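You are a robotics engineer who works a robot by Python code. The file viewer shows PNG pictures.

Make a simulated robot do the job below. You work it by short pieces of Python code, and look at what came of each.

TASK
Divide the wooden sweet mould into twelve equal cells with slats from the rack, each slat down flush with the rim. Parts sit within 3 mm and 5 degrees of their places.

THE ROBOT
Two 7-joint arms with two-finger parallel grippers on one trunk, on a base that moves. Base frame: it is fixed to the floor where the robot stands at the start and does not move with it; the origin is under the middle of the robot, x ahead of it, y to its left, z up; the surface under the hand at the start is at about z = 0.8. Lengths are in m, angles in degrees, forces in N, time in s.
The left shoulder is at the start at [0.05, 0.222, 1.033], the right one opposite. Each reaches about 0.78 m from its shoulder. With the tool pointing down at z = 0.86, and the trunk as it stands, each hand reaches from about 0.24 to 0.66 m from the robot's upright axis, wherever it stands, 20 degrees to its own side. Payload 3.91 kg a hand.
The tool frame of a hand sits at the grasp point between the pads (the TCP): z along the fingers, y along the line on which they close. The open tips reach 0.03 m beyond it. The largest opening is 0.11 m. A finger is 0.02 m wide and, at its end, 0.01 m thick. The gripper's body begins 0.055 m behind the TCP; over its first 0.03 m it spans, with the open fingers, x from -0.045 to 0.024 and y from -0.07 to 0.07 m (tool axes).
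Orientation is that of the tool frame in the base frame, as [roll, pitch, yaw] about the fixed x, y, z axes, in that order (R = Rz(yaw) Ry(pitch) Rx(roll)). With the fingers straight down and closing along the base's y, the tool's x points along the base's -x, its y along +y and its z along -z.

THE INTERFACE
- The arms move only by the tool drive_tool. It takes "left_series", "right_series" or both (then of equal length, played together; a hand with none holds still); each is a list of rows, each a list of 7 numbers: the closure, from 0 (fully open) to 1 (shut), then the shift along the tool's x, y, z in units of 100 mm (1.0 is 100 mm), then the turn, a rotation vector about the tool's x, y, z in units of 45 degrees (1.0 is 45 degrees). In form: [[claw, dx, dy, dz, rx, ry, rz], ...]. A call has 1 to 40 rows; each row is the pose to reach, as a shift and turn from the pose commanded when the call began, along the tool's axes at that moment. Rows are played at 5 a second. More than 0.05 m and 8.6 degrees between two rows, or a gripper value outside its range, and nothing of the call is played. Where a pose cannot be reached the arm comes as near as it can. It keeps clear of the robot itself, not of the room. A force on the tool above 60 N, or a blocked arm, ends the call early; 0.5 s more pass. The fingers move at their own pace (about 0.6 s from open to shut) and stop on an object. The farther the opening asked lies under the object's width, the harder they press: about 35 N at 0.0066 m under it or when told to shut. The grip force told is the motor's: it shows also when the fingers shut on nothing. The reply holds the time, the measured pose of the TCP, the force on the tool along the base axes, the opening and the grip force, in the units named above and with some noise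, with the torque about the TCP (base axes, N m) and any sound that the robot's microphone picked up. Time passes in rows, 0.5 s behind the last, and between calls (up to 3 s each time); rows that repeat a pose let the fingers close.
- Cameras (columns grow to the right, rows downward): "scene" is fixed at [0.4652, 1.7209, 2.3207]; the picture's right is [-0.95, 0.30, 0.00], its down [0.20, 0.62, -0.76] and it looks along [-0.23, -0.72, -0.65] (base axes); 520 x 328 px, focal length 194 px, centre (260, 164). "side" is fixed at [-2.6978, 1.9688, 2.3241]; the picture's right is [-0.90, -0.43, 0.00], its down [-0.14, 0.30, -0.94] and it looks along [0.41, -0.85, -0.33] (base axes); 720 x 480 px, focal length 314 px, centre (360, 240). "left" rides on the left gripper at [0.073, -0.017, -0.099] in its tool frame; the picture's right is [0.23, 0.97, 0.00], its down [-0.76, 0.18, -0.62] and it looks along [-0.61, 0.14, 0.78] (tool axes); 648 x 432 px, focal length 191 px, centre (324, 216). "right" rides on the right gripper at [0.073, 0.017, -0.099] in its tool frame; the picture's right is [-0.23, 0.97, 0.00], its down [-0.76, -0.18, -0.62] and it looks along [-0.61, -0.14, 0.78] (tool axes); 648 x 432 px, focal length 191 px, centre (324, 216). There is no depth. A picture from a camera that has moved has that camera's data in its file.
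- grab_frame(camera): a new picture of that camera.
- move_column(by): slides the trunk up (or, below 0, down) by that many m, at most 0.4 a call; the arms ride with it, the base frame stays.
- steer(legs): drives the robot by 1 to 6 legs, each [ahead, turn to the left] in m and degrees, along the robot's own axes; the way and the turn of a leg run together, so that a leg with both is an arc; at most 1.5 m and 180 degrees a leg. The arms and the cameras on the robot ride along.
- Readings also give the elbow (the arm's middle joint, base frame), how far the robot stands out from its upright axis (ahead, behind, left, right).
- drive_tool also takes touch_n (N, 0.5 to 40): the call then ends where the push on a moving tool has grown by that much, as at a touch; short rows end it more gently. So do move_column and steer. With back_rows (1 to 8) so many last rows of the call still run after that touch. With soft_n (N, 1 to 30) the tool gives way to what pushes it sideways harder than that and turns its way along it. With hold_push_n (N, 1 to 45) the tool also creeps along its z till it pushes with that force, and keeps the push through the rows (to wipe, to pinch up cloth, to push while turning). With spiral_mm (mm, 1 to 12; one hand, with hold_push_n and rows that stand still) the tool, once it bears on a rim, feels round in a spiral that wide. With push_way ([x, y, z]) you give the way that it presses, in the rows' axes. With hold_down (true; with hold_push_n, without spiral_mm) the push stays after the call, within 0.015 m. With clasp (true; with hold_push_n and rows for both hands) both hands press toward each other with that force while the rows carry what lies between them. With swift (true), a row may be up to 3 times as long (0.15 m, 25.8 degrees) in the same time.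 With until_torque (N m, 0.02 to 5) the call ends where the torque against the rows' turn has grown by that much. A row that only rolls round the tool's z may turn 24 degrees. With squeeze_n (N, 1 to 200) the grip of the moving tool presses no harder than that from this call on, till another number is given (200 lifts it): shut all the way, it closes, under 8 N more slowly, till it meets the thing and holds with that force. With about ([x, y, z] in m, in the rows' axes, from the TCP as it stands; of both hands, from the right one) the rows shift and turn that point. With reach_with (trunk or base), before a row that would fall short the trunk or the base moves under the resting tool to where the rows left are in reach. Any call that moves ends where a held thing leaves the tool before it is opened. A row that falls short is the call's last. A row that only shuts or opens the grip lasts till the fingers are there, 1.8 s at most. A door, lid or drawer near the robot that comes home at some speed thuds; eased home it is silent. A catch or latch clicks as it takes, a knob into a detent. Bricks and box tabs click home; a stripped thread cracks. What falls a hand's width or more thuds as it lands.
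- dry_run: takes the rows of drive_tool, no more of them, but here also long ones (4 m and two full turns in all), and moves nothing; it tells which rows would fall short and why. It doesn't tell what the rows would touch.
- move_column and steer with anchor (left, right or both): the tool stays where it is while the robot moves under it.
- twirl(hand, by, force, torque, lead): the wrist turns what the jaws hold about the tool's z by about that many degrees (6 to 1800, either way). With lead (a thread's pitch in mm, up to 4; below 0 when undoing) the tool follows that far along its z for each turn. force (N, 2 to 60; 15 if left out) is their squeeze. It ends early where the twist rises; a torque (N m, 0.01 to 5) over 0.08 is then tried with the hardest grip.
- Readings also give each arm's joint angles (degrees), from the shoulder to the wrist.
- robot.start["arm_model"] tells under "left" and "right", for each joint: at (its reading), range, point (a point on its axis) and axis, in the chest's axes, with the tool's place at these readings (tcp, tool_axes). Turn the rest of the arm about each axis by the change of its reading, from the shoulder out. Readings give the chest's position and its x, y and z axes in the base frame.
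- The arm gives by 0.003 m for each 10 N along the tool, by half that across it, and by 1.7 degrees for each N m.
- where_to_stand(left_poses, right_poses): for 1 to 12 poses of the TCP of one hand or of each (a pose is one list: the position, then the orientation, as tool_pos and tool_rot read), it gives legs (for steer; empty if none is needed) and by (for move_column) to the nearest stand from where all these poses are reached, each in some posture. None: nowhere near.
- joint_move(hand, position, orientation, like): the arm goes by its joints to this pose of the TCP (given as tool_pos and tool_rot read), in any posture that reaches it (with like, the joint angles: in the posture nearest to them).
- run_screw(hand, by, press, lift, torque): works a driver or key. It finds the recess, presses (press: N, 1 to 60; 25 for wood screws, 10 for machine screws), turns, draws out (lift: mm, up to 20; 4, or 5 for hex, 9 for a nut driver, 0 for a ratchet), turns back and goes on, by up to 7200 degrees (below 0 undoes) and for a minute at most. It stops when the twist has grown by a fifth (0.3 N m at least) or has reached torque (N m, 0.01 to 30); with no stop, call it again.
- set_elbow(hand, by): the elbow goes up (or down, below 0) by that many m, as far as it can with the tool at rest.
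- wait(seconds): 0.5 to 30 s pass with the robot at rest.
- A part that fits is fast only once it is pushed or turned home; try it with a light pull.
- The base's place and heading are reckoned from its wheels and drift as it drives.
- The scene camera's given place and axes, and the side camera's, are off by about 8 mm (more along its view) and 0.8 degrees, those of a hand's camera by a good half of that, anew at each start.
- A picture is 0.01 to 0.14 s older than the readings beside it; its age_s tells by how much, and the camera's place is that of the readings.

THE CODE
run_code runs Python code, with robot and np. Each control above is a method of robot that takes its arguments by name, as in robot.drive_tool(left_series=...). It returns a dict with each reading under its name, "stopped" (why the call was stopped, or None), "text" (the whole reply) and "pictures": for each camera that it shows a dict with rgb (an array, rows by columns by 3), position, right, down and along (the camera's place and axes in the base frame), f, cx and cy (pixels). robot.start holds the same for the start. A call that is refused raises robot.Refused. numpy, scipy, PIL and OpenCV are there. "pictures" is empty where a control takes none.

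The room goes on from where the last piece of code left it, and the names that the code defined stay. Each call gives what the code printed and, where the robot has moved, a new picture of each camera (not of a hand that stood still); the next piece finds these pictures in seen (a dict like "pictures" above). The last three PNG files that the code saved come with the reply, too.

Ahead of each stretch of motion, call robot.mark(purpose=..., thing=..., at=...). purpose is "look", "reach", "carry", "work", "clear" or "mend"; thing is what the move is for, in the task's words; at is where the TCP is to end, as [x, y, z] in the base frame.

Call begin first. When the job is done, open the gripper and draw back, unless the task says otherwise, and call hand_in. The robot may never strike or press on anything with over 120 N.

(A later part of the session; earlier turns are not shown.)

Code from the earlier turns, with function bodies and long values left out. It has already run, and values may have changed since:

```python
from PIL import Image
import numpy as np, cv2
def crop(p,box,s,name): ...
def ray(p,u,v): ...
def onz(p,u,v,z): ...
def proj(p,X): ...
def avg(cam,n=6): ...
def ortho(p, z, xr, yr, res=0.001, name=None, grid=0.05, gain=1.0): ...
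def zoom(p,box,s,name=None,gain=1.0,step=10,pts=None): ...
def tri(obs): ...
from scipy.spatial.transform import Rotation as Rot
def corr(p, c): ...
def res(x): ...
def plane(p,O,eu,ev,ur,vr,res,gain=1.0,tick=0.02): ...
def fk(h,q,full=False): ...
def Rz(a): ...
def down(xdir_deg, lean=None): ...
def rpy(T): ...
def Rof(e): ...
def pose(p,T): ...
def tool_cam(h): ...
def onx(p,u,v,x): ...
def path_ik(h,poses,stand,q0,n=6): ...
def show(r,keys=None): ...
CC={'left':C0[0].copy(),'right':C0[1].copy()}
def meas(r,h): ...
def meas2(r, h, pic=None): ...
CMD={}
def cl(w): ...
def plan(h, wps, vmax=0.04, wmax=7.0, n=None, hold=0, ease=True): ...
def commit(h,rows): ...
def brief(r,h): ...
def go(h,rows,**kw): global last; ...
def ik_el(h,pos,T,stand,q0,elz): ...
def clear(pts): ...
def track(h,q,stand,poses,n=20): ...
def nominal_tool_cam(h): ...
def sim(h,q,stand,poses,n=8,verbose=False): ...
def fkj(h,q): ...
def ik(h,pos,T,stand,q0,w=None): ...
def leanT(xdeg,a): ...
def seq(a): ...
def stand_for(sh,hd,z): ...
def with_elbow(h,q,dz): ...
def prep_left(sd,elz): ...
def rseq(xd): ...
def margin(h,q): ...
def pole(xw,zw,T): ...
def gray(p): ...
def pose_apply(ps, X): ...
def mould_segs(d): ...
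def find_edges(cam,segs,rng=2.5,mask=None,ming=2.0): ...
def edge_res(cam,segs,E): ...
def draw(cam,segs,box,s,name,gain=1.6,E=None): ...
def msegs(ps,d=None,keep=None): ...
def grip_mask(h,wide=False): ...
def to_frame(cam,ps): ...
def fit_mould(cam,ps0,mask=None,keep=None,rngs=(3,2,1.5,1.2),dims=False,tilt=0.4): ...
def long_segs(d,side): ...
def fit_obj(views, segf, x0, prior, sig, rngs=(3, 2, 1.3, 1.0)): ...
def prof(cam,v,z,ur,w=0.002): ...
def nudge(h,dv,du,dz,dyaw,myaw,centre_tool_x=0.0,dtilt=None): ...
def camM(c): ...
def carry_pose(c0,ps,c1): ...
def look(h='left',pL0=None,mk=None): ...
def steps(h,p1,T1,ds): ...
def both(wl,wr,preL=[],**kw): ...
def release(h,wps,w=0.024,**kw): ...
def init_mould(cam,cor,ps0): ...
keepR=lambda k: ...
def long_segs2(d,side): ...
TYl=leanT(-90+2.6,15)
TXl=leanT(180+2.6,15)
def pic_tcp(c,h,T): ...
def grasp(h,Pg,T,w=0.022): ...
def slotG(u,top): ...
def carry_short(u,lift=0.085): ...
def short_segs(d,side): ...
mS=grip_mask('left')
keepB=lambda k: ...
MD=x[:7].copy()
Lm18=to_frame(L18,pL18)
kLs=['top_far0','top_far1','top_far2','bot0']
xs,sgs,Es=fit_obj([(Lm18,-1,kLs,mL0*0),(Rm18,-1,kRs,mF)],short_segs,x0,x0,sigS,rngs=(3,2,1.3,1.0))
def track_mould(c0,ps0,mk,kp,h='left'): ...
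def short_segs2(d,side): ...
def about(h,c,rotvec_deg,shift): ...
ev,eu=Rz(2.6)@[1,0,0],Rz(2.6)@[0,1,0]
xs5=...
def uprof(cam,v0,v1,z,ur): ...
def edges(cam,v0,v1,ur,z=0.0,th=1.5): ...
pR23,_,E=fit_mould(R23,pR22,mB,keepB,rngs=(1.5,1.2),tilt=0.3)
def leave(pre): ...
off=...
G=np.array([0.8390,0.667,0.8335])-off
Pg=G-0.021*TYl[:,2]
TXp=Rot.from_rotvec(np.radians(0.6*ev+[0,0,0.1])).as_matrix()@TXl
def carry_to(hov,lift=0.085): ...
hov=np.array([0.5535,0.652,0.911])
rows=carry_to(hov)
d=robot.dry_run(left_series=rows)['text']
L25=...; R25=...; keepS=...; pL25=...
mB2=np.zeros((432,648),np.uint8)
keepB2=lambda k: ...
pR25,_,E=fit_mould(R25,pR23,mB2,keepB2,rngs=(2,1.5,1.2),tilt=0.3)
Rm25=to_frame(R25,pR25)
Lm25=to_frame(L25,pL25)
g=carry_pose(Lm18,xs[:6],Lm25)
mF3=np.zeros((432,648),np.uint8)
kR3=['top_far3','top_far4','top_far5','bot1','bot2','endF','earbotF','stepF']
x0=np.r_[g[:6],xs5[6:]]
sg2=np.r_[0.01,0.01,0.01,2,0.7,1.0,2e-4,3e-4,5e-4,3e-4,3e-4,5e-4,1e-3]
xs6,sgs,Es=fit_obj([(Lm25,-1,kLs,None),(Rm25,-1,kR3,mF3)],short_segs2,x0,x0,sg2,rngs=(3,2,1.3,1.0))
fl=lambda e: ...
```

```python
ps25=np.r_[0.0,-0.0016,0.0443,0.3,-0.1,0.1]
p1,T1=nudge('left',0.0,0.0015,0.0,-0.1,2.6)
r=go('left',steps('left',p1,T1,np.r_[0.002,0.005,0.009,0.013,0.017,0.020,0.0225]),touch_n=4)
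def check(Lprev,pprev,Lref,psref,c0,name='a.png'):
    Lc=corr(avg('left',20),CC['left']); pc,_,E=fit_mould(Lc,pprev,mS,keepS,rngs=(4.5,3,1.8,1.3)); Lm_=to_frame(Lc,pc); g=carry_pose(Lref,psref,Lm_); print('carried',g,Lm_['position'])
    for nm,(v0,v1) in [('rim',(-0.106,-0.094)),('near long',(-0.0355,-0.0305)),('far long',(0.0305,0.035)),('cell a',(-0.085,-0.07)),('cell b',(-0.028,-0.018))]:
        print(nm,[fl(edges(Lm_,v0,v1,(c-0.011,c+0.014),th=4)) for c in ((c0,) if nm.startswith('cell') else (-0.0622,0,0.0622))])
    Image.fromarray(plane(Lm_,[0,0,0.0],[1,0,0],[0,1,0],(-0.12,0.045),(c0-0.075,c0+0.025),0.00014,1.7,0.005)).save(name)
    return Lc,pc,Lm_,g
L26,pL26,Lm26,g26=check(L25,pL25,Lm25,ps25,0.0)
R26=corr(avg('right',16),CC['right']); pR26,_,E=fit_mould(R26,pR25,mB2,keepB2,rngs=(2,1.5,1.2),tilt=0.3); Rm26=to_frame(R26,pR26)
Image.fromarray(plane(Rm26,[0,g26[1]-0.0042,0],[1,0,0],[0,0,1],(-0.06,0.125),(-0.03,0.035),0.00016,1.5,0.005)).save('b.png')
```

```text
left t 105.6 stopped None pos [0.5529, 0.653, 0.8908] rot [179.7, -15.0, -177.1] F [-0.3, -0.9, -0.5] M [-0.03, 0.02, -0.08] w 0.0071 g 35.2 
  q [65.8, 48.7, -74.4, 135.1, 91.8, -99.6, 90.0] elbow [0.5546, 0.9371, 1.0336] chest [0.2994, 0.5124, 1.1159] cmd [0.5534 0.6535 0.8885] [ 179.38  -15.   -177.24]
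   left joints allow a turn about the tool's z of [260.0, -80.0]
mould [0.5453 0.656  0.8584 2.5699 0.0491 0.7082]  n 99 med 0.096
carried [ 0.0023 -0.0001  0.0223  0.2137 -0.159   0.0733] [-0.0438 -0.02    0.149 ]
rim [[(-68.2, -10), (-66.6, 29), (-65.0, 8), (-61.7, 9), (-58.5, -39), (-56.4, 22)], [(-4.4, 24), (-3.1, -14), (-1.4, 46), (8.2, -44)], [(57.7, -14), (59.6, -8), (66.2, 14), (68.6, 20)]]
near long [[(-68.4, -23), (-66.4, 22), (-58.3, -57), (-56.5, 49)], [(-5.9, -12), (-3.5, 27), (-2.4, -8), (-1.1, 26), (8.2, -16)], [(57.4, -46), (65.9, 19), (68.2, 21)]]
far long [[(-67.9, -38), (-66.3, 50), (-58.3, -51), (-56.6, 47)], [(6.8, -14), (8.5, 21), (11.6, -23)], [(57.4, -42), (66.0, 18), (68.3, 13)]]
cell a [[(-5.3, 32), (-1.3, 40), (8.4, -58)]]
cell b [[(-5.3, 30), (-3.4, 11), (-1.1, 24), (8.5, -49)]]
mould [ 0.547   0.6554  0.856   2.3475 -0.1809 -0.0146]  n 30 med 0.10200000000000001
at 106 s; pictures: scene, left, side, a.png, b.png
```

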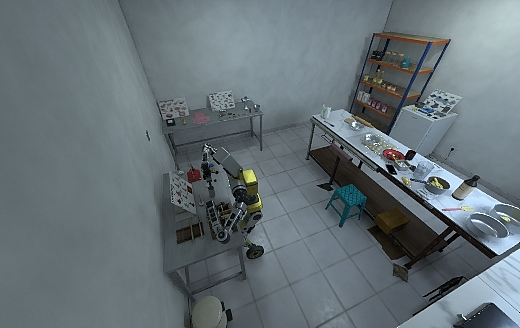

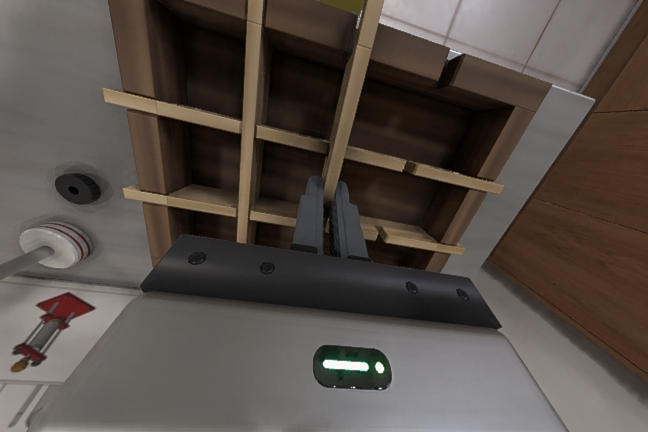

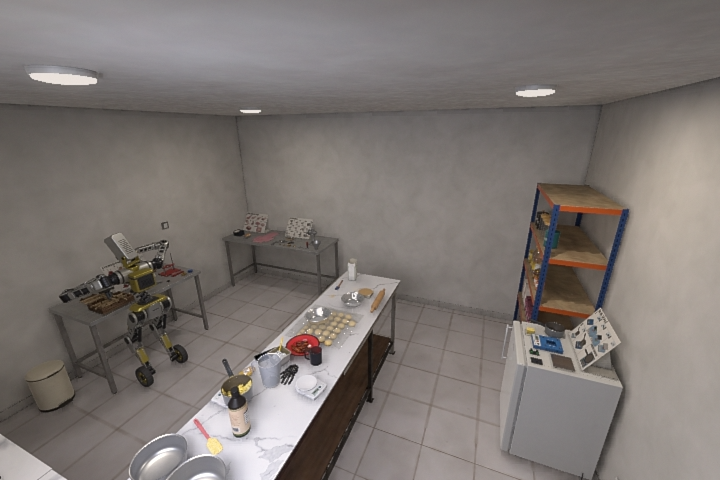

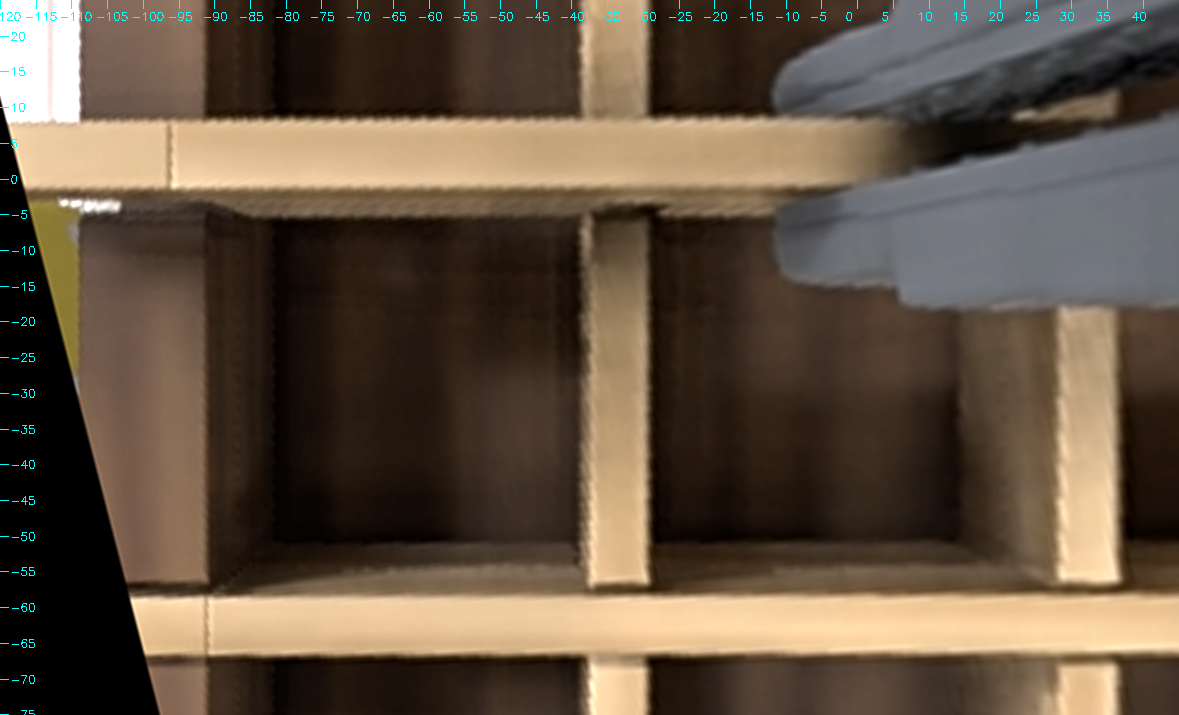

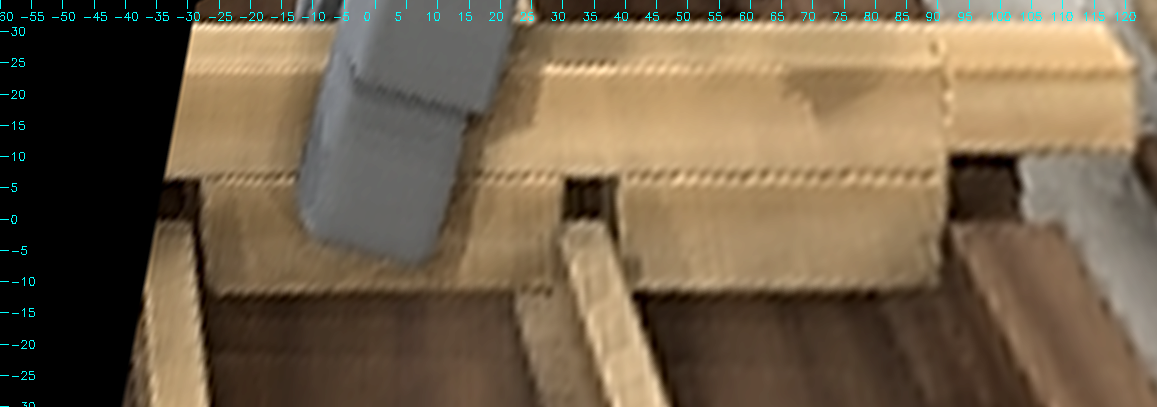

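```python
import inspect
p1,T1=nudge('left',-0.0013,0.0001,0,-0.05,2.6)
robot.mark(purpose='carry',thing='short slat into the middle slots of the mould',at=list(map(float,p1+[0,0,-0.0235])))
ds=np.r_[0,0.001,0.002,0.003,0.004,0.005,0.0065,0.008,0.010,0.012,0.014,0.016,0.018,0.020,0.0215,0.023,0.0245,0.026]
r=go('left',steps('left',p1,T1,ds),touch_n=7)
print(r['text'])
L27,pL27,Lm27,g27=check(L26,pL26,Lm25,ps25,0.0)
```

```text
left t 107.4 stopped stopped in row 7 (left hand): the force on the tool changed by as much as was asked; the commanded pose now lies on the row's line, as far along as the tool got pos [0.5504, 0.6547, 0.8858] rot [179.5, -14.3, -177.1] F [-0.4, -0.3, -0.3] M [-0.01, 0.02, 0.01] w 0.0071 g 35.4 
  q [65.3, 48.7, -75.0, 135.7, 90.4, -99.3, 90.4] elbow [0.5555, 0.9377, 1.0334] chest [0.2994, 0.5124, 1.1158] cmd [0.5504 0.6547 0.8858] [ 179.5  -14.3 -177.1]
   left joints allow a turn about the tool's z of [260.0, -80.0]
   stopped in row 7 (left hand) the force on the tool changed by as much as was asked; the commanded pose now lies on the row's line, as far along as the tool got
time: 107.4
left_tool_pos: [0.5504, 0.6547, 0.8858]
left_tool_rot: [179.5, -14.3, -177.1]
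left_wrist_force: [-0.4, -0.3, -0.3]
left_wrist_torque: [-0.01, 0.02, 0.01]
left_width: 0.0071
left_gripper_force: 35.4
left_joint angles: [65.3, 48.7, -75.0, 135.7, 90.4, -99.3, 90.4]
left_elbow: [0.5555, 0.9377, 1.0334]
right_tool_pos: [0.5731, 0.3586, 1.0313]
right_tool_rot: [179.9, 0.0, -178.9]
right_wrist_force: [0.8, 0.7, 0.2]
right_wrist_torque: [0.03, 0.02, -0.04]
right_width: 0.0254
right_gripper_force: 0.1
right_joint angles: [117.8, 48.5, -93.1, 134.7, 115.7, -89.7, 82.9]
right_elbow: [0.5252, 0.0765, 1.2144]
left joints allow a turn about the tool's z of: [260.0, -80.0]
trunk travel left (down, up): [-0.358, 0.125]
robot x, y, heading: [0.3006, 0.5091, -1.5]
stands out: [0.338, 0.293, 0.498, 0.492]
chest position: [0.2994, 0.5124, 1.1158]
chest axes: [[0.9996, -0.0278, 0.0001], [0.0278, 0.9996, 0.0], [-0.0001, 0.0, 1.0]]
stopped in row 7 (left hand): the force on the tool changed by as much as was asked; the commanded pose now lies on the row's line, as far along as the tool got
mould [0.5464 0.6558 0.8582 2.6526 0.0381 0.6115]  n 101 med 0.099
carried [ 0.0005  0.      0.0179  0.1655  0.0081 -0.5259] [-0.047  -0.0202  0.1441]
rim [[(-66.6, 25), (-65.0, 8), (-61.7, 9), (-58.3, -39), (-56.4, 19)], [(-5.9, -9), (-4.6, 38), (-3.6, -19), (-2.0, 55), (7.1, -48)], [(56.3, -8), (57.7, -10), (66.2, 14), (68.6, 20)]]
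near long [[(-68.1, -25), (-66.2, 21), (-58.2, -56), (-56.4, 47)], [(-5.8, -15), (-3.8, 33), (-2.8, -9), (-1.6, 33), (7.5, -22)], [(57.3, -46), (66.0, 23), (68.4, 21)]]
far long [[(-67.9, -38), (-66.3, 54), (-58.3, -44), (-56.4, 44)], [(6.5, -19), (8.0, 16), (12.1, -22)], [(56.2, 10), (57.6, -44), (66.1, 10), (68.3, 23)]]
cell a [[(-5.7, 29), (-1.8, 49), (7.4, -61)]]
cell b [[(-5.6, 30), (-1.5, 30), (7.8, -52)]]
at 107 s; pictures: scene, left, side, a.png
```

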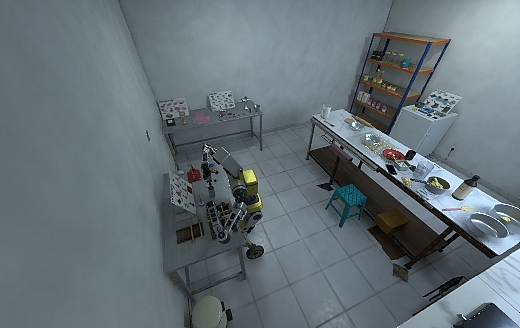

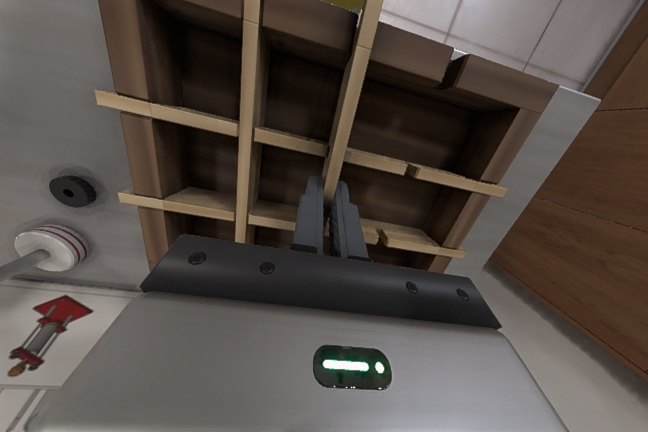

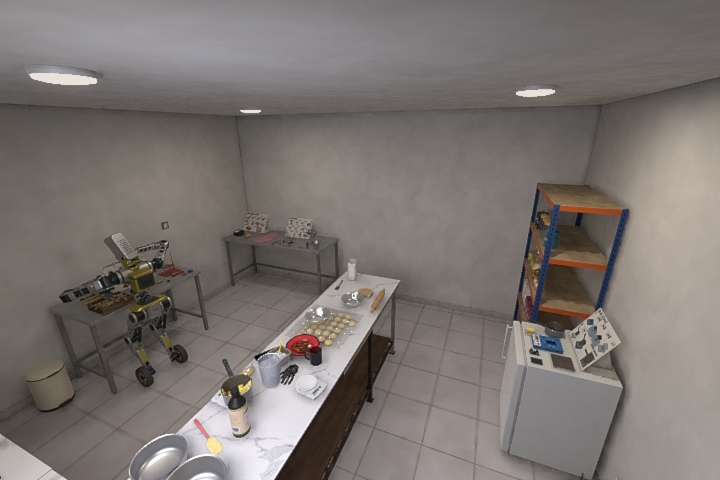

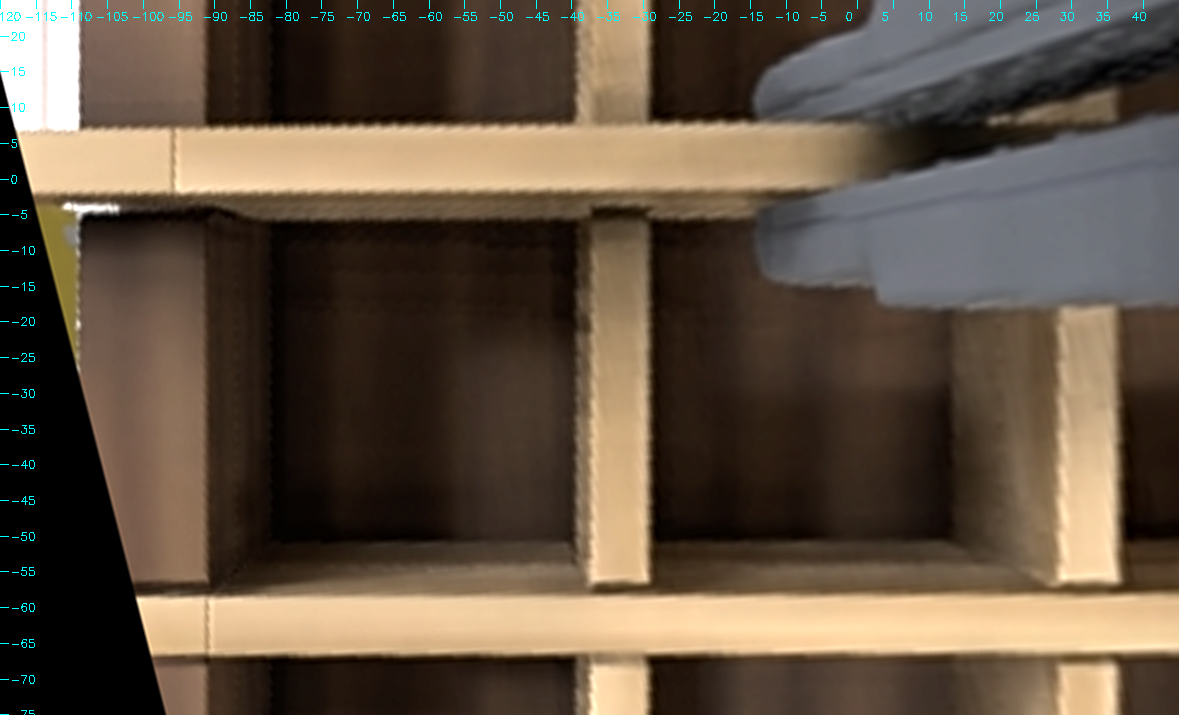

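```python
print(pR26, ps25)
R27=corr(avg('right',20),CC['right'])
Image.fromarray(R27['rgb'].astype(np.uint8)).resize((1296,864),Image.LANCZOS).save('b.png')
a=np.hstack([L26['rgb'][0:200,280:420],L27['rgb'][0:200,280:420]]).astype(np.uint8)
Image.fromarray(a).resize((1400,1000),Image.BICUBIC).save('a.png')
```

```text
[ 0.547   0.6554  0.856   2.3475 -0.1809 -0.0146] [ 0.     -0.0016  0.0443  0.3    -0.1     0.1   ]
at 107 s; pictures: b.png, a.png
```

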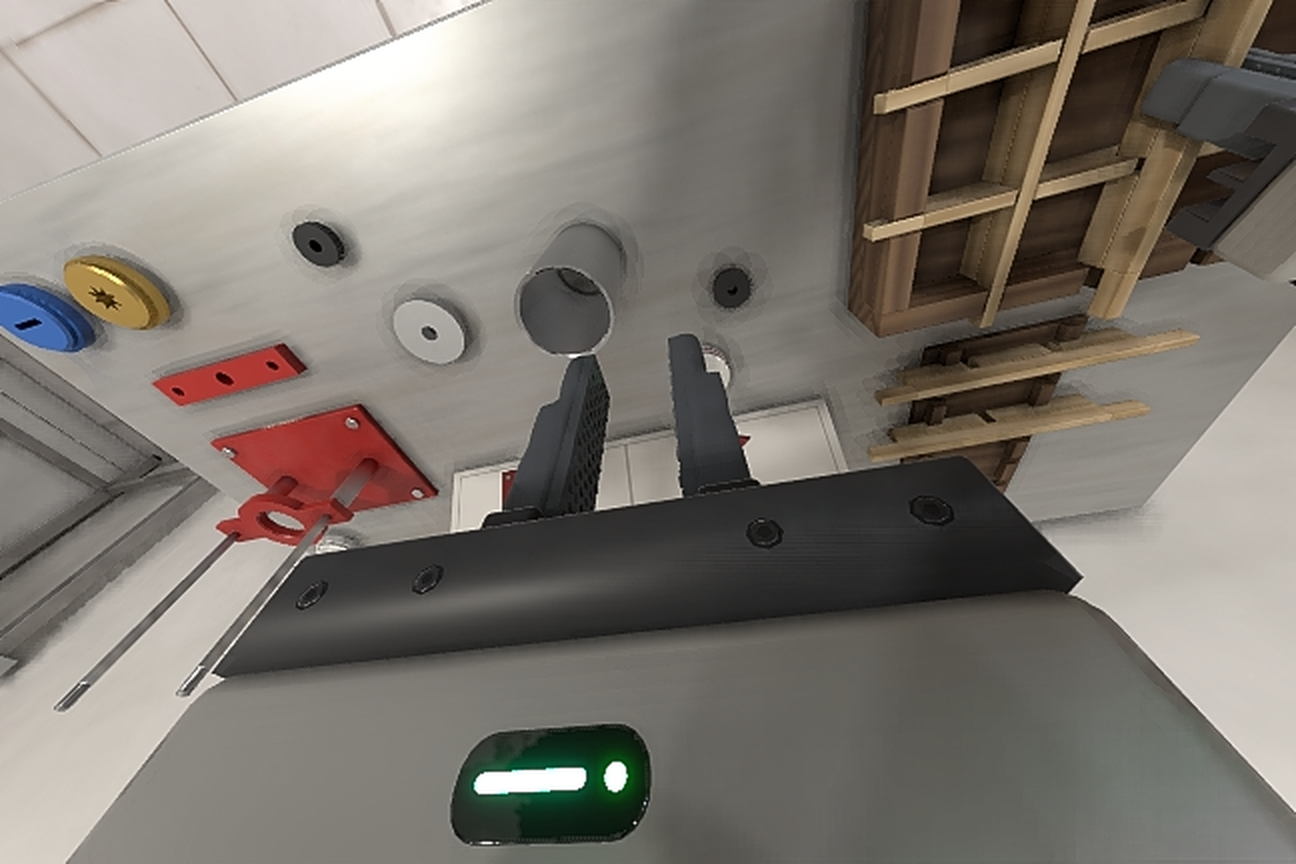

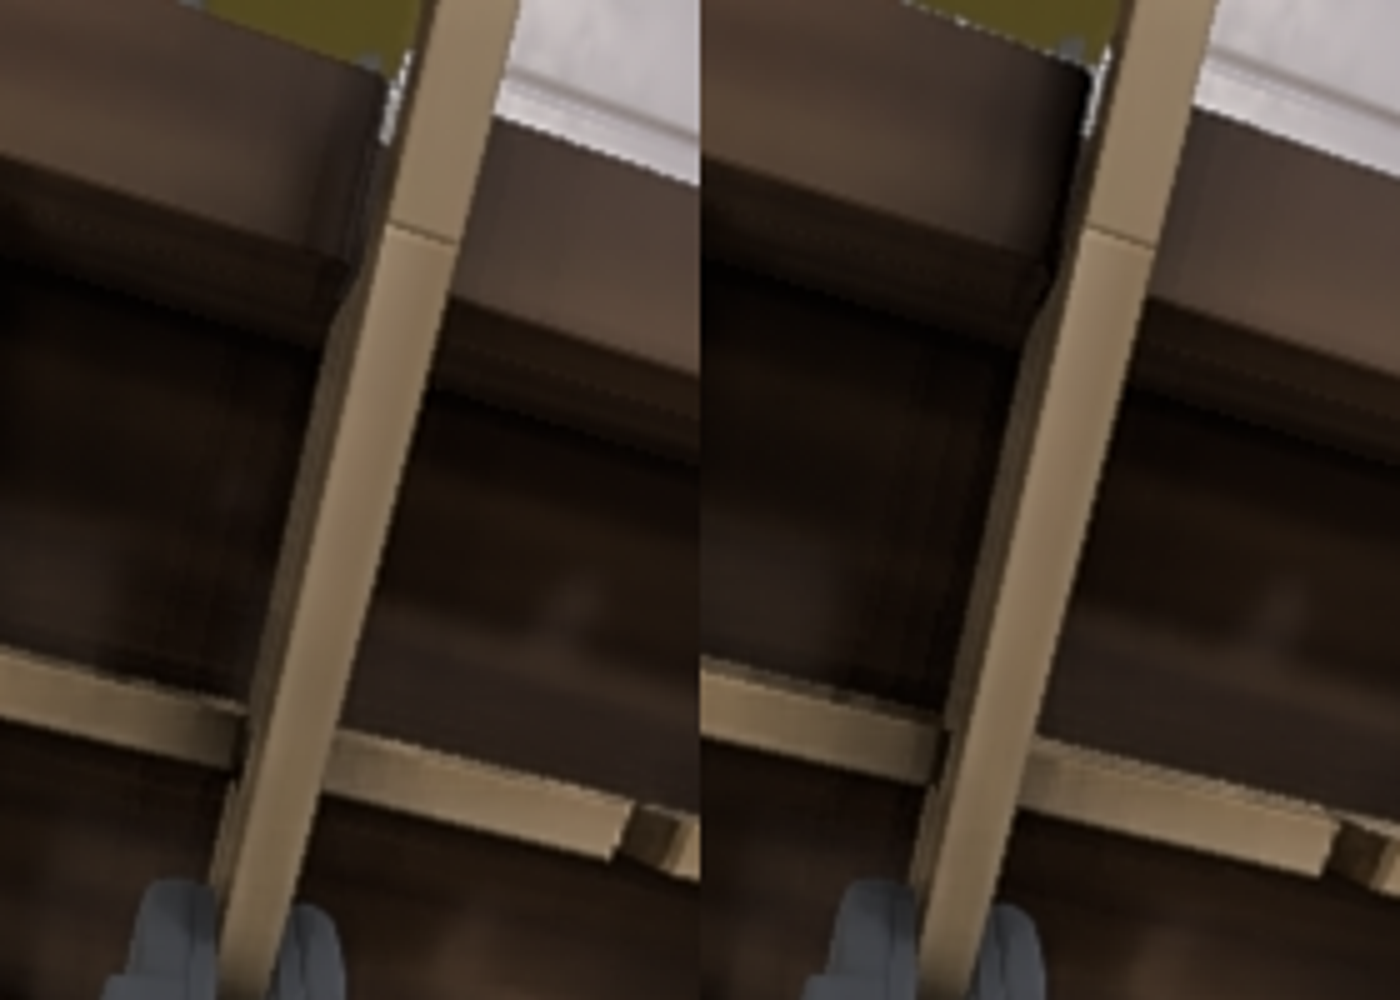

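```python
Rm27=to_frame(R27,pR26)
print(Rm27['position'])
a=plane(Rm27,[0,-0.004,0],[1,0,0],[0,0,1],(-0.06,0.13),(-0.04,0.04),0.00015,1.6,0.005)
b=plane(Rm27,[0,-0.0662,0],[1,0,0],[0,0,1],(-0.06,0.13),(-0.04,0.04),0.00015,1.6,0.005)
Image.fromarray(np.vstack([a,b])).save('a.png')
zoom(R27,(490,0,648,180),7,'b.png',1.5);
```

```text
[-0.0556 -0.2796  0.2711]
at 107 s; pictures: a.png, b.png
```

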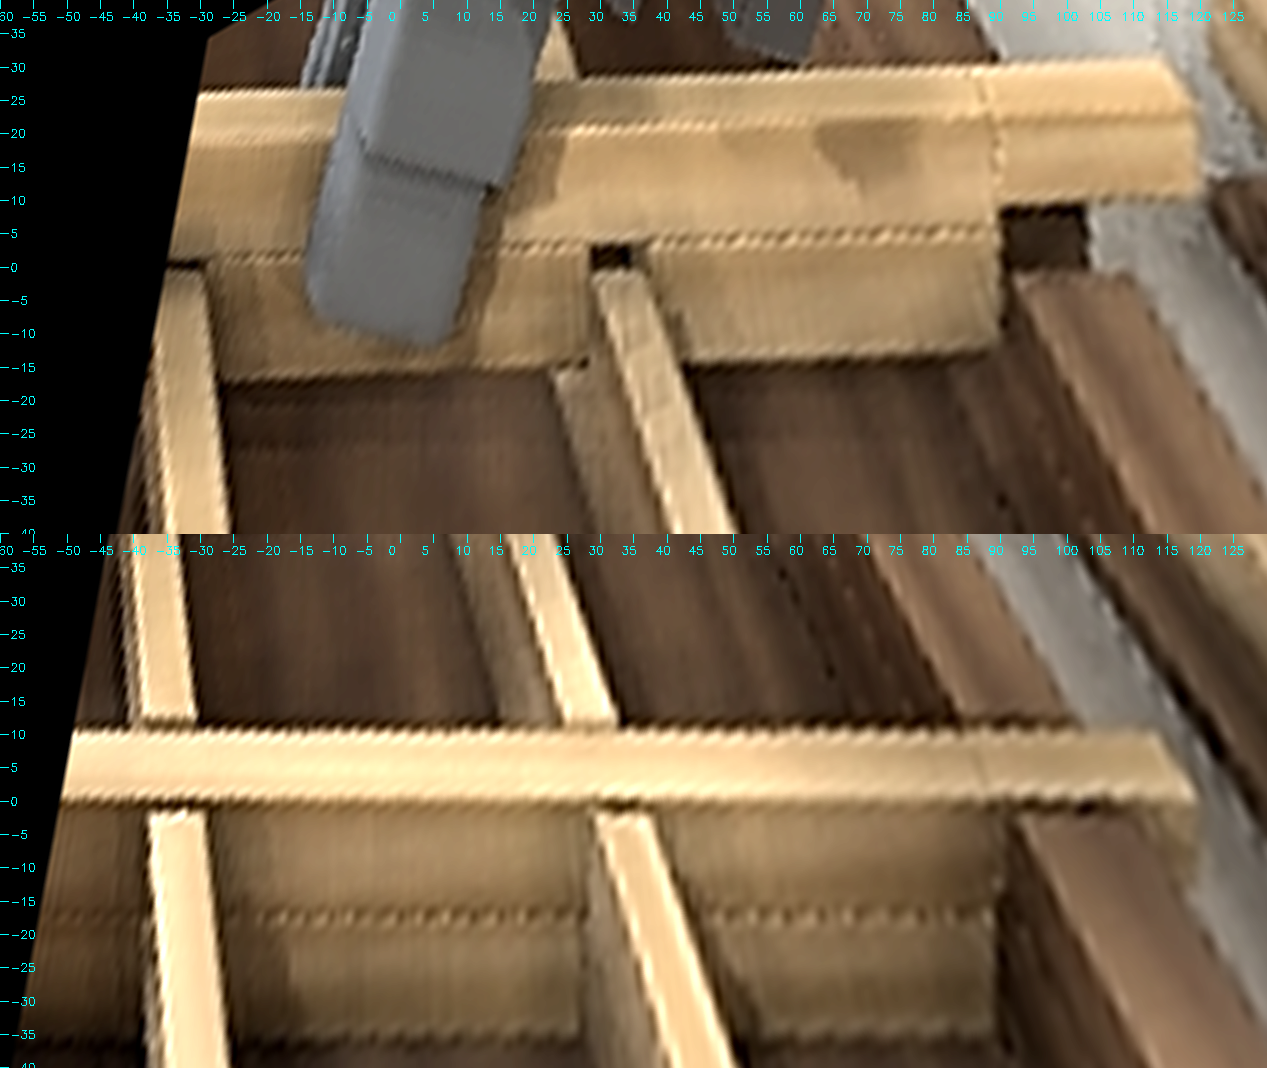

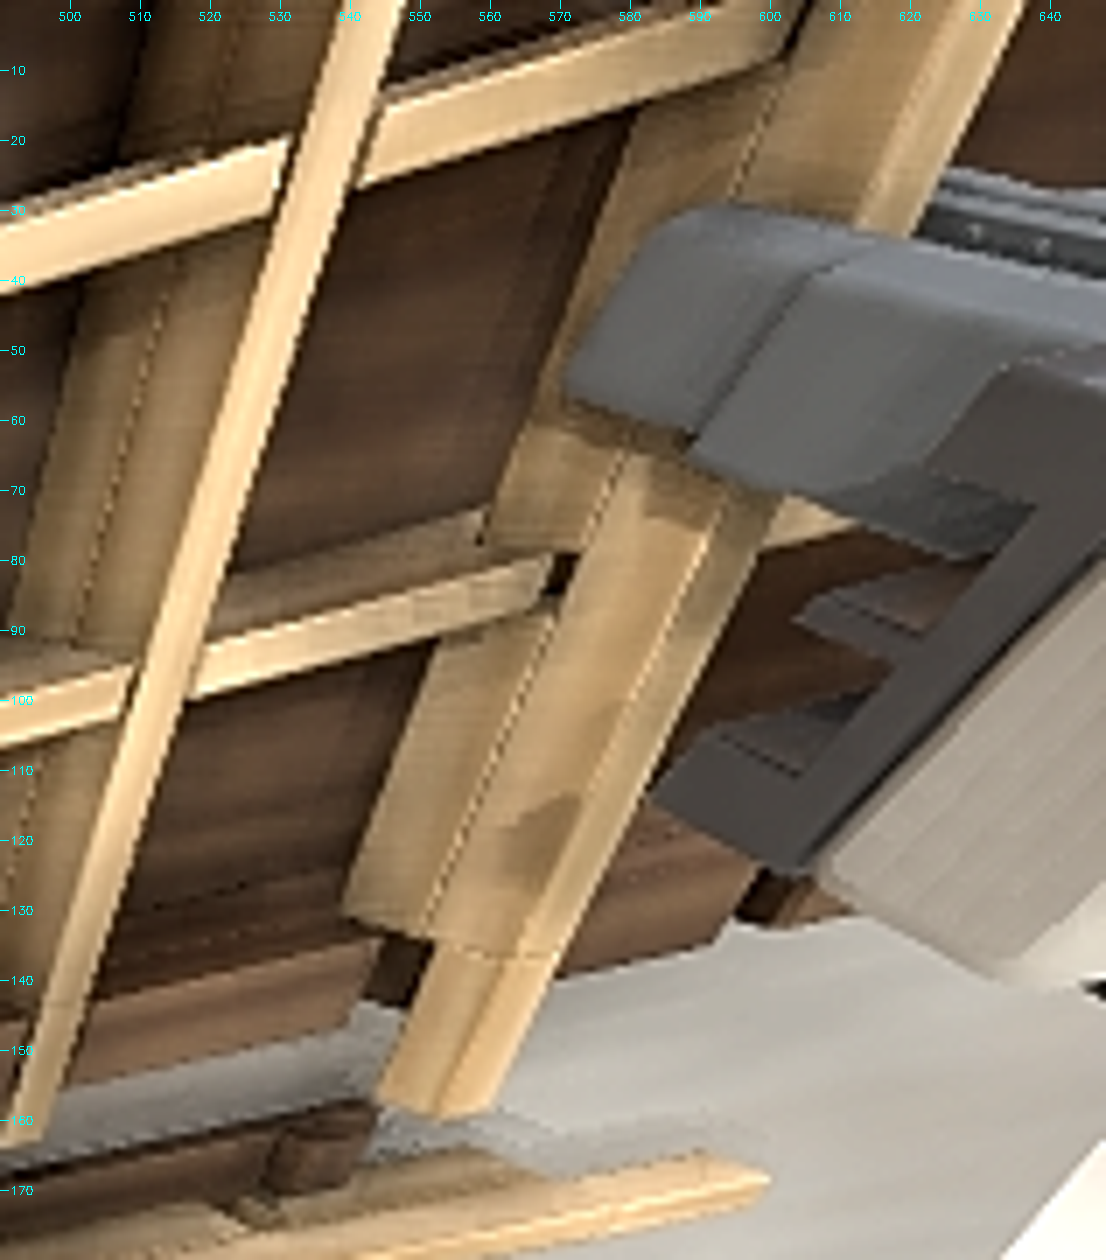

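```python
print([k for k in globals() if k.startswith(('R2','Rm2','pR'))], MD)
Rm26=to_frame(R26,pR26)
a=plane(Rm26,[0,-0.004,0],[1,0,0],[0,0,1],(-0.05,0.13),(-0.025,0.04),0.00013,1.6,0.005)
b=plane(Rm27,[0,-0.004,0],[1,0,0],[0,0,1],(-0.05,0.13),(-0.025,0.04),0.00013,1.6,0.005)
Image.fromarray(np.vstack([a,b])).save('a.png')
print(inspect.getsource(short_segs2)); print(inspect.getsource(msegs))
```

```text
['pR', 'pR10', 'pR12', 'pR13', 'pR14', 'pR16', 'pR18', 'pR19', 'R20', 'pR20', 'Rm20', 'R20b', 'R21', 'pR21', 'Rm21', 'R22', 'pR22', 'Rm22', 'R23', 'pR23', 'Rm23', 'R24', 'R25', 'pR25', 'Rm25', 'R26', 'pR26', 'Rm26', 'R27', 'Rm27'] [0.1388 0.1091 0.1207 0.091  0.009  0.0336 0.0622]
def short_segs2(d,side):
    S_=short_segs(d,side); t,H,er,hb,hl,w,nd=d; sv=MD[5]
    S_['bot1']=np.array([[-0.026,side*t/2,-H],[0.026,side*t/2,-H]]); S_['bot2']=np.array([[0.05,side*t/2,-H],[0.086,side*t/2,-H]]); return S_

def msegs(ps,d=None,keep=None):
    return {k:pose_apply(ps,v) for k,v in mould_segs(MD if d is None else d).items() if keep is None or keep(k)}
at 107 s; pictures: a.png
```

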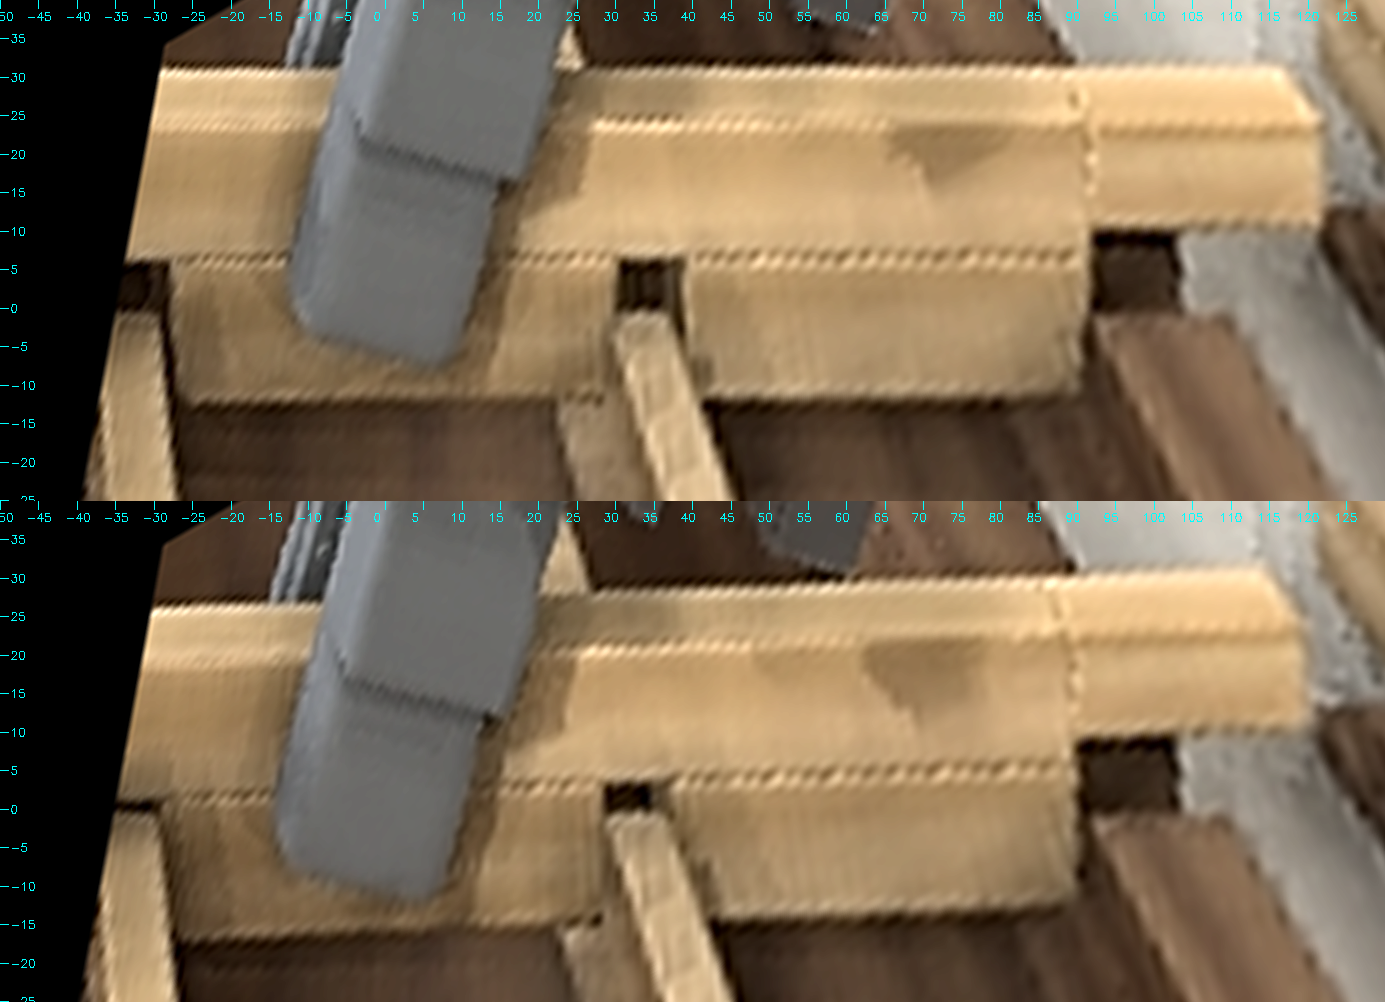

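```python
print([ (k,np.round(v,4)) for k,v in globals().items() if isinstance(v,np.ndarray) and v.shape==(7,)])
def vprof(cam,O,e1,e2,r1,r2,res=0.0001):
    a=np.arange(r1[0],r1[1],res); b=np.linspace(r2[0],r2[1],15)
    X=np.asarray(O)+a[:,None,None]*np.asarray(e1)+b[None,:,None]*np.asarray(e2)
    uv=proj(cam,X); g=cv2.remap(cam['rgb'].astype(np.float32).mean(2),(uv[...,0]-0.5).astype(np.float32),(uv[...,1]-0.5).astype(np.float32),cv2.INTER_CUBIC)
    return a,g.mean(1)
def vedges(cam,O,e1,e2,r1,r2,th=3):
    a,p=vprof(cam,O,e1,e2,r1,r2); g=p[6:]-p[:-6]; u=a[3:-3]
    return [(round(float(u[i])*1000,1),int(round(g[i]))) for i in range(4,len(g)-4) if abs(g[i])==np.abs(g[i-4:i+5]).max() and abs(g[i])>th]
X_,Y_,Z_=np.eye(3)
print('L seated seam',vedges(Lm27,[0,0,0],X_,Y_,(-0.097,-0.085),(-0.0645,-0.060)))
for ur in [(-0.08,-0.07),(-0.054,-0.044),(-0.02,-0.01),(0.012,0.022)]:
    print('L wall',ur,vedges(Lm27,[0,0,0],X_,Y_,(-0.113,-0.085),ur),'long',vedges(Lm27,[0,0,0],X_,Y_,(-0.042,-0.025),ur))
for z in (0.0155,0.0165,0.0175): print('L held seam',z,vedges(Lm27,[0,0,z],X_,Y_,(-0.097,-0.085),(-0.002,0.002)),fl(edges(Lm27,-0.088,-0.08,(-0.01,0.01),z=z,th=4)),fl(edges(Lm27,-0.028,-0.018,(-0.01,0.01),z=z+0.002,th=4)))
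print('R held notch',vedges(Rm27,[0,-0.004,0],X_,Z_,(0.024,0.042),(0.0005,0.0025)),'R26',vedges(Rm26,[0,-0.004,0],X_,Z_,(0.024,0.044),(0.001,0.005)),vedges(Rm26,[0,-0.004,0],X_,Z_,(-0.033,-0.02),(0.001,0.005)))
print('R body end',vedges(Rm27,[0,-0.004,0],X_,Z_,(0.085,0.097),(0.002,0.008)),'R26',vedges(Rm26,[0,-0.004,0],X_,Z_,(0.085,0.097),(0.002,0.008)))
print('R body end low',vedges(Rm27,[0,-0.004,0],X_,Z_,(0.085,0.097),(-0.01,-0.005)),'R26',vedges(Rm26,[0,-0.004,0],X_,Z_,(0.085,0.097),(-0.01,-0.005)))
print('R seated end',vedges(Rm27,[0,-0.0662,0],X_,Z_,(0.085,0.097),(-0.032,-0.02)),'notch',vedges(Rm27,[0,-0.0662,0],X_,Z_,(0.024,0.032),(-0.032,-0.02)))
for ur in [(-0.08,-0.07),(-0.054,-0.044),(-0.02,-0.01)]:
    print('R wall',ur,vedges(Rm27,[0,0,0],X_,Y_,(0.085,0.113),ur),'long',vedges(Rm27,[0,0,0],X_,Y_,(0.025,0.042),ur),vedges(Rm27,[0,0,0],X_,Y_,(-0.042,-0.025),ur))
for v in (-0.022,0.024,0.045,0.06,0.08,0.105): print('R z',v,vedges(Rm27,[0,-0.004,0],Z_,X_,(-0.022,0.035),(v-0.003,v+0.003),th=7))
```

```text
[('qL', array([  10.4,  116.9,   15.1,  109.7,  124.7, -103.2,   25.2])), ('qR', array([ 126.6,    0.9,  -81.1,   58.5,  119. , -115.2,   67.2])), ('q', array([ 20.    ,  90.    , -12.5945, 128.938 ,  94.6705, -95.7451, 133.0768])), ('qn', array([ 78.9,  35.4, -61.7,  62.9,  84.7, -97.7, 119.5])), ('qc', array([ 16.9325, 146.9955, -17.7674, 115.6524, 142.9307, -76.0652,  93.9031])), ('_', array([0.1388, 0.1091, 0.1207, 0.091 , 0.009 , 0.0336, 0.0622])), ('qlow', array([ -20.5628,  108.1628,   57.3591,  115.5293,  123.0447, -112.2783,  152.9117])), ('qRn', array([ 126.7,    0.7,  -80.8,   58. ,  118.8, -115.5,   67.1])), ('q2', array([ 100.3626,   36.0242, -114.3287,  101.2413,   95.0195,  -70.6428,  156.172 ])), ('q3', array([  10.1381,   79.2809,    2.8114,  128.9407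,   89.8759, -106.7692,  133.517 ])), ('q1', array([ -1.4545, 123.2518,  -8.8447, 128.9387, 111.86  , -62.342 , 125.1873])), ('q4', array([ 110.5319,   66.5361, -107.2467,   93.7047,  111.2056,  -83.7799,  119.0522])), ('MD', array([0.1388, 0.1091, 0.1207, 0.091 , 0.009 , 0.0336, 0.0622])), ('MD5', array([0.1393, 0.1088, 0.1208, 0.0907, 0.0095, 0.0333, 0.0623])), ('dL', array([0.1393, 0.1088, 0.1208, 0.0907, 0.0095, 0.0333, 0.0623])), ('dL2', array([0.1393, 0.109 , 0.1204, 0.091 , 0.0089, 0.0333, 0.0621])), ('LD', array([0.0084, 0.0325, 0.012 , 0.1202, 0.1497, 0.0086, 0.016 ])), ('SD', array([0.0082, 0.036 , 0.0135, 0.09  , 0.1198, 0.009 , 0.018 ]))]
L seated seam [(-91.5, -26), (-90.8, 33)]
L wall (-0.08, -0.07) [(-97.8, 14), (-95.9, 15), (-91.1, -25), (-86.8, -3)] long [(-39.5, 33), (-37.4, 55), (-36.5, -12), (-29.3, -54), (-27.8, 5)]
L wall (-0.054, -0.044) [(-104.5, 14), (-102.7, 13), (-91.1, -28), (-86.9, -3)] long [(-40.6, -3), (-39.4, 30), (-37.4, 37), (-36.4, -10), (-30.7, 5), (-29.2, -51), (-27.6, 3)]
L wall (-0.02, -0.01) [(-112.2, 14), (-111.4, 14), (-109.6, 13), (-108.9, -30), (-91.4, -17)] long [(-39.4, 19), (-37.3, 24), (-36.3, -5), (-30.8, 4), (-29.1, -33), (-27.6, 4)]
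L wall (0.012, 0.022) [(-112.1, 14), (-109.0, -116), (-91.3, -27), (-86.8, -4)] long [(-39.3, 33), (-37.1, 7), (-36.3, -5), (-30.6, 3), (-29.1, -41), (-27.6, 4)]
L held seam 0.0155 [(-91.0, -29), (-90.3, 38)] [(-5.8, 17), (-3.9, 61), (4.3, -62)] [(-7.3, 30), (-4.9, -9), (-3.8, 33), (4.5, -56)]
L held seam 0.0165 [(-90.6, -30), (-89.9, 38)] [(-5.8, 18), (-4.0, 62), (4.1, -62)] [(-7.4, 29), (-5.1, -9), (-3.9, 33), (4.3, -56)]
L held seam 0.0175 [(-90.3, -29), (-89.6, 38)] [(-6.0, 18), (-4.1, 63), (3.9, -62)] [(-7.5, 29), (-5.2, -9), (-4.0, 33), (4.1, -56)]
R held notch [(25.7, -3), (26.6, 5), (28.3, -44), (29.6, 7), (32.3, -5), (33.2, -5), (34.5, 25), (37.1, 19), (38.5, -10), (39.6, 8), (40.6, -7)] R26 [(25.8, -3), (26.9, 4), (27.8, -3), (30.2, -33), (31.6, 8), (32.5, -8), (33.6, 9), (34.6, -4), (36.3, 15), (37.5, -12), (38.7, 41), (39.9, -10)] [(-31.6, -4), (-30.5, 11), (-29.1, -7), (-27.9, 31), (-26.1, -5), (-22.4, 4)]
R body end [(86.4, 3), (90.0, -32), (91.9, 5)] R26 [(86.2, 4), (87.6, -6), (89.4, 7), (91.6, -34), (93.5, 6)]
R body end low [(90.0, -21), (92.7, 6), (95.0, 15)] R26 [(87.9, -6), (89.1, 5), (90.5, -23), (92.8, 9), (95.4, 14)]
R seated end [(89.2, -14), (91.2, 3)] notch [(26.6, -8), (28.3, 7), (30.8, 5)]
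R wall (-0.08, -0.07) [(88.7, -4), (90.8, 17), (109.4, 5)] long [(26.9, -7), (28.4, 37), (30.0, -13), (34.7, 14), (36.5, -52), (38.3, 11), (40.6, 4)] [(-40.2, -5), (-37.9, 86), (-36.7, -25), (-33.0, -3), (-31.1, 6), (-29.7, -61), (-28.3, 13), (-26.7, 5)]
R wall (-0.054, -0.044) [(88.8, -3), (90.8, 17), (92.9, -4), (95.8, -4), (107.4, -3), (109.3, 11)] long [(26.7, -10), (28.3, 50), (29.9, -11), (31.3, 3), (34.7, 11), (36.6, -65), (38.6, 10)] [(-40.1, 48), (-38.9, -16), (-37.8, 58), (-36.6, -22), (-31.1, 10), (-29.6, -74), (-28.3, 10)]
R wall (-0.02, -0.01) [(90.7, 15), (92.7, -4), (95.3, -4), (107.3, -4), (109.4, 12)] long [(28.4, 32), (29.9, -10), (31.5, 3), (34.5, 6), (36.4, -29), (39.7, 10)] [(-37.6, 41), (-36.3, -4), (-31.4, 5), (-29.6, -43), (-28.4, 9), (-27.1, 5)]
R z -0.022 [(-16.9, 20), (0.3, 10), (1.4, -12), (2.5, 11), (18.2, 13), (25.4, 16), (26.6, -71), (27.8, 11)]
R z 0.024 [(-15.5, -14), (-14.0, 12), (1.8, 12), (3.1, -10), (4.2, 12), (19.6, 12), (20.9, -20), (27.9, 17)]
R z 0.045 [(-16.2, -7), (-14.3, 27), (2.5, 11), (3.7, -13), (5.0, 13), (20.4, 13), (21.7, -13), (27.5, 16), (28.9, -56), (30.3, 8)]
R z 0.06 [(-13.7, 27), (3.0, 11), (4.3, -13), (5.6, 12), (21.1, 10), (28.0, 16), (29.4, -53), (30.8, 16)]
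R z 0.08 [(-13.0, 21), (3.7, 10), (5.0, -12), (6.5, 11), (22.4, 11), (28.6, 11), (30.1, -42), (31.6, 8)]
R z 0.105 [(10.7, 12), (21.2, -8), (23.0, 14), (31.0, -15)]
at 107 s; pictures: none, as the robot has not moved
```

```python
p,T=CMD['left']; c=p+0.021*T[:,2]+[0,0,-0.006]
Rr=Rot.from_rotvec(np.radians(1.2)*(Rz(2.6)@[0,1,0])).as_matrix()
p1=c+Rr@(p-c)+Rz(2.6)@[-0.0005,0,0.003]; T1=Rr@T
robot.mark(purpose='mend',thing='short slat caught on the far slot floor: level it and centre it',at=list(map(float,p1)))
rows=plan('left',[(p+[0,0,0.002],T,None),(p1,T1,None)],n=3,ease=False)
r=go('left',rows)
def side(name='b.png',u0=0.0):
    Rc=corr(avg('right',20),CC['right']); Rm=to_frame(Rc,pR26)
    print('R notch far',vedges(Rm,[0,u0-0.004,0],X_,Z_,(0.024,0.042),(0.0005,0.003),th=12),'near',vedges(Rm,[0,u0-0.004,0],X_,Z_,(-0.033,-0.02),(0.0005,0.003),th=12),'end',vedges(Rm,[0,u0-0.004,0],X_,Z_,(0.085,0.097),(0.002,0.008),th=12))
    for v in (-0.022,0.06,0.08): print('R z',v,vedges(Rm,[0,u0-0.004,0],Z_,X_,(-0.022,0.037),(v-0.003,v+0.003),th=15))
    Image.fromarray(plane(Rm,[0,u0-0.004,0],[1,0,0],[0,0,1],(-0.05,0.13),(-0.025,0.04),0.00013,1.6,0.005)).save(name)
    return Rc,Rm
R28,Rm28=side()
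L28,pL28,Lm28,g28=check(L27,pL27,Lm25,ps25,0.0)
for z in (0.0195,0.0205,0.0215): print('L held seam',z,vedges(Lm28,[0,0,z],X_,Y_,(-0.097,-0.085),(-0.002,0.002)),fl(edges(Lm28,-0.088,-0.08,(-0.01,0.01),z=z,th=4)))
```

```text
left t 108.3 stopped None pos [0.5515, 0.6539, 0.8892] rot [179.2, -16.2, -177.0] F [0.4, -0.2, -0.2] M [0.0, -0.02, 0.07] w 0.0071 g 34.9 
  q [65.6, 48.1, -74.5, 134.3, 92.6, -100.0, 90.1] elbow [0.5582, 0.9362, 1.0327] chest [0.2995, 0.5124, 1.1159] cmd [0.5505 0.6547 0.8887] [ 179.49  -15.5  -177.1 ]
   left joints allow a turn about the tool's z of [260.0, -80.0]
R notch far [(28.8, -45), (33.3, -13), (34.8, 29), (37.7, 33)] near [(-29.1, 28)] end [(90.9, -38)]
R z -0.022 [(-13.7, 25), (28.4, 17), (29.6, -71)]
R z 0.06 [(-12.9, 25), (5.0, -16), (28.6, 15), (30.2, -57)]
R z 0.08 [(-12.7, 22), (30.2, -37)]
mould [ 0.5466  0.6553  0.8599  2.6498 -0.0127  0.58  ]  n 99 med 0.10200000000000001
carried [ 0.0012 -0.001   0.0213  0.2283  0.2881  1.2923] [-0.0423 -0.0219  0.1488]
rim [[(-68.3, -10), (-66.6, 37), (-63.8, 10), (-60.8, 11), (-58.5, -57), (-56.4, 28)], [(-4.6, 28), (-3.7, -20), (-2.2, 49), (7.3, -42)], [(57.7, -11), (66.1, 13), (68.6, 20)]]
near long [[(-68.4, -32), (-66.3, 33), (-58.3, -53), (-56.8, 41)], [(-6.0, -10), (-4.3, 36), (-3.2, -10), (-2.0, 25), (7.4, -17)], [(57.1, -48), (65.8, 21), (68.1, 22)]]
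far long [[(-68.2, -30), (-66.3, 51), (-58.3, -53), (-56.7, 51)], [(5.9, -18), (7.6, 18), (11.4, -19)], [(57.4, -39), (65.9, 16), (68.2, 15)]]
cell a [[(-6.2, 32), (-2.1, 40), (7.5, -60)]]
cell b [[(-6.1, 32), (-2.0, 24), (7.7, -50)]]
L held seam 0.0195 [(-91.1, -29), (-90.5, 38)] [(-7.8, 12), (-6.7, 14), (-4.8, 52), (3.5, -55)]
L held seam 0.0205 [(-90.8, -30), (-90.1, 37)] [(-7.9, 12), (-6.8, 15), (-4.9, 53), (3.3, -54)]
L held seam 0.0215 [(-90.4, -30), (-89.7, 36)] [(-8.0, 12), (-7.0, 15), (-5.0, 54), (3.1, -53)]
at 108 s; pictures: scene, left, side, b.png, a.png
```

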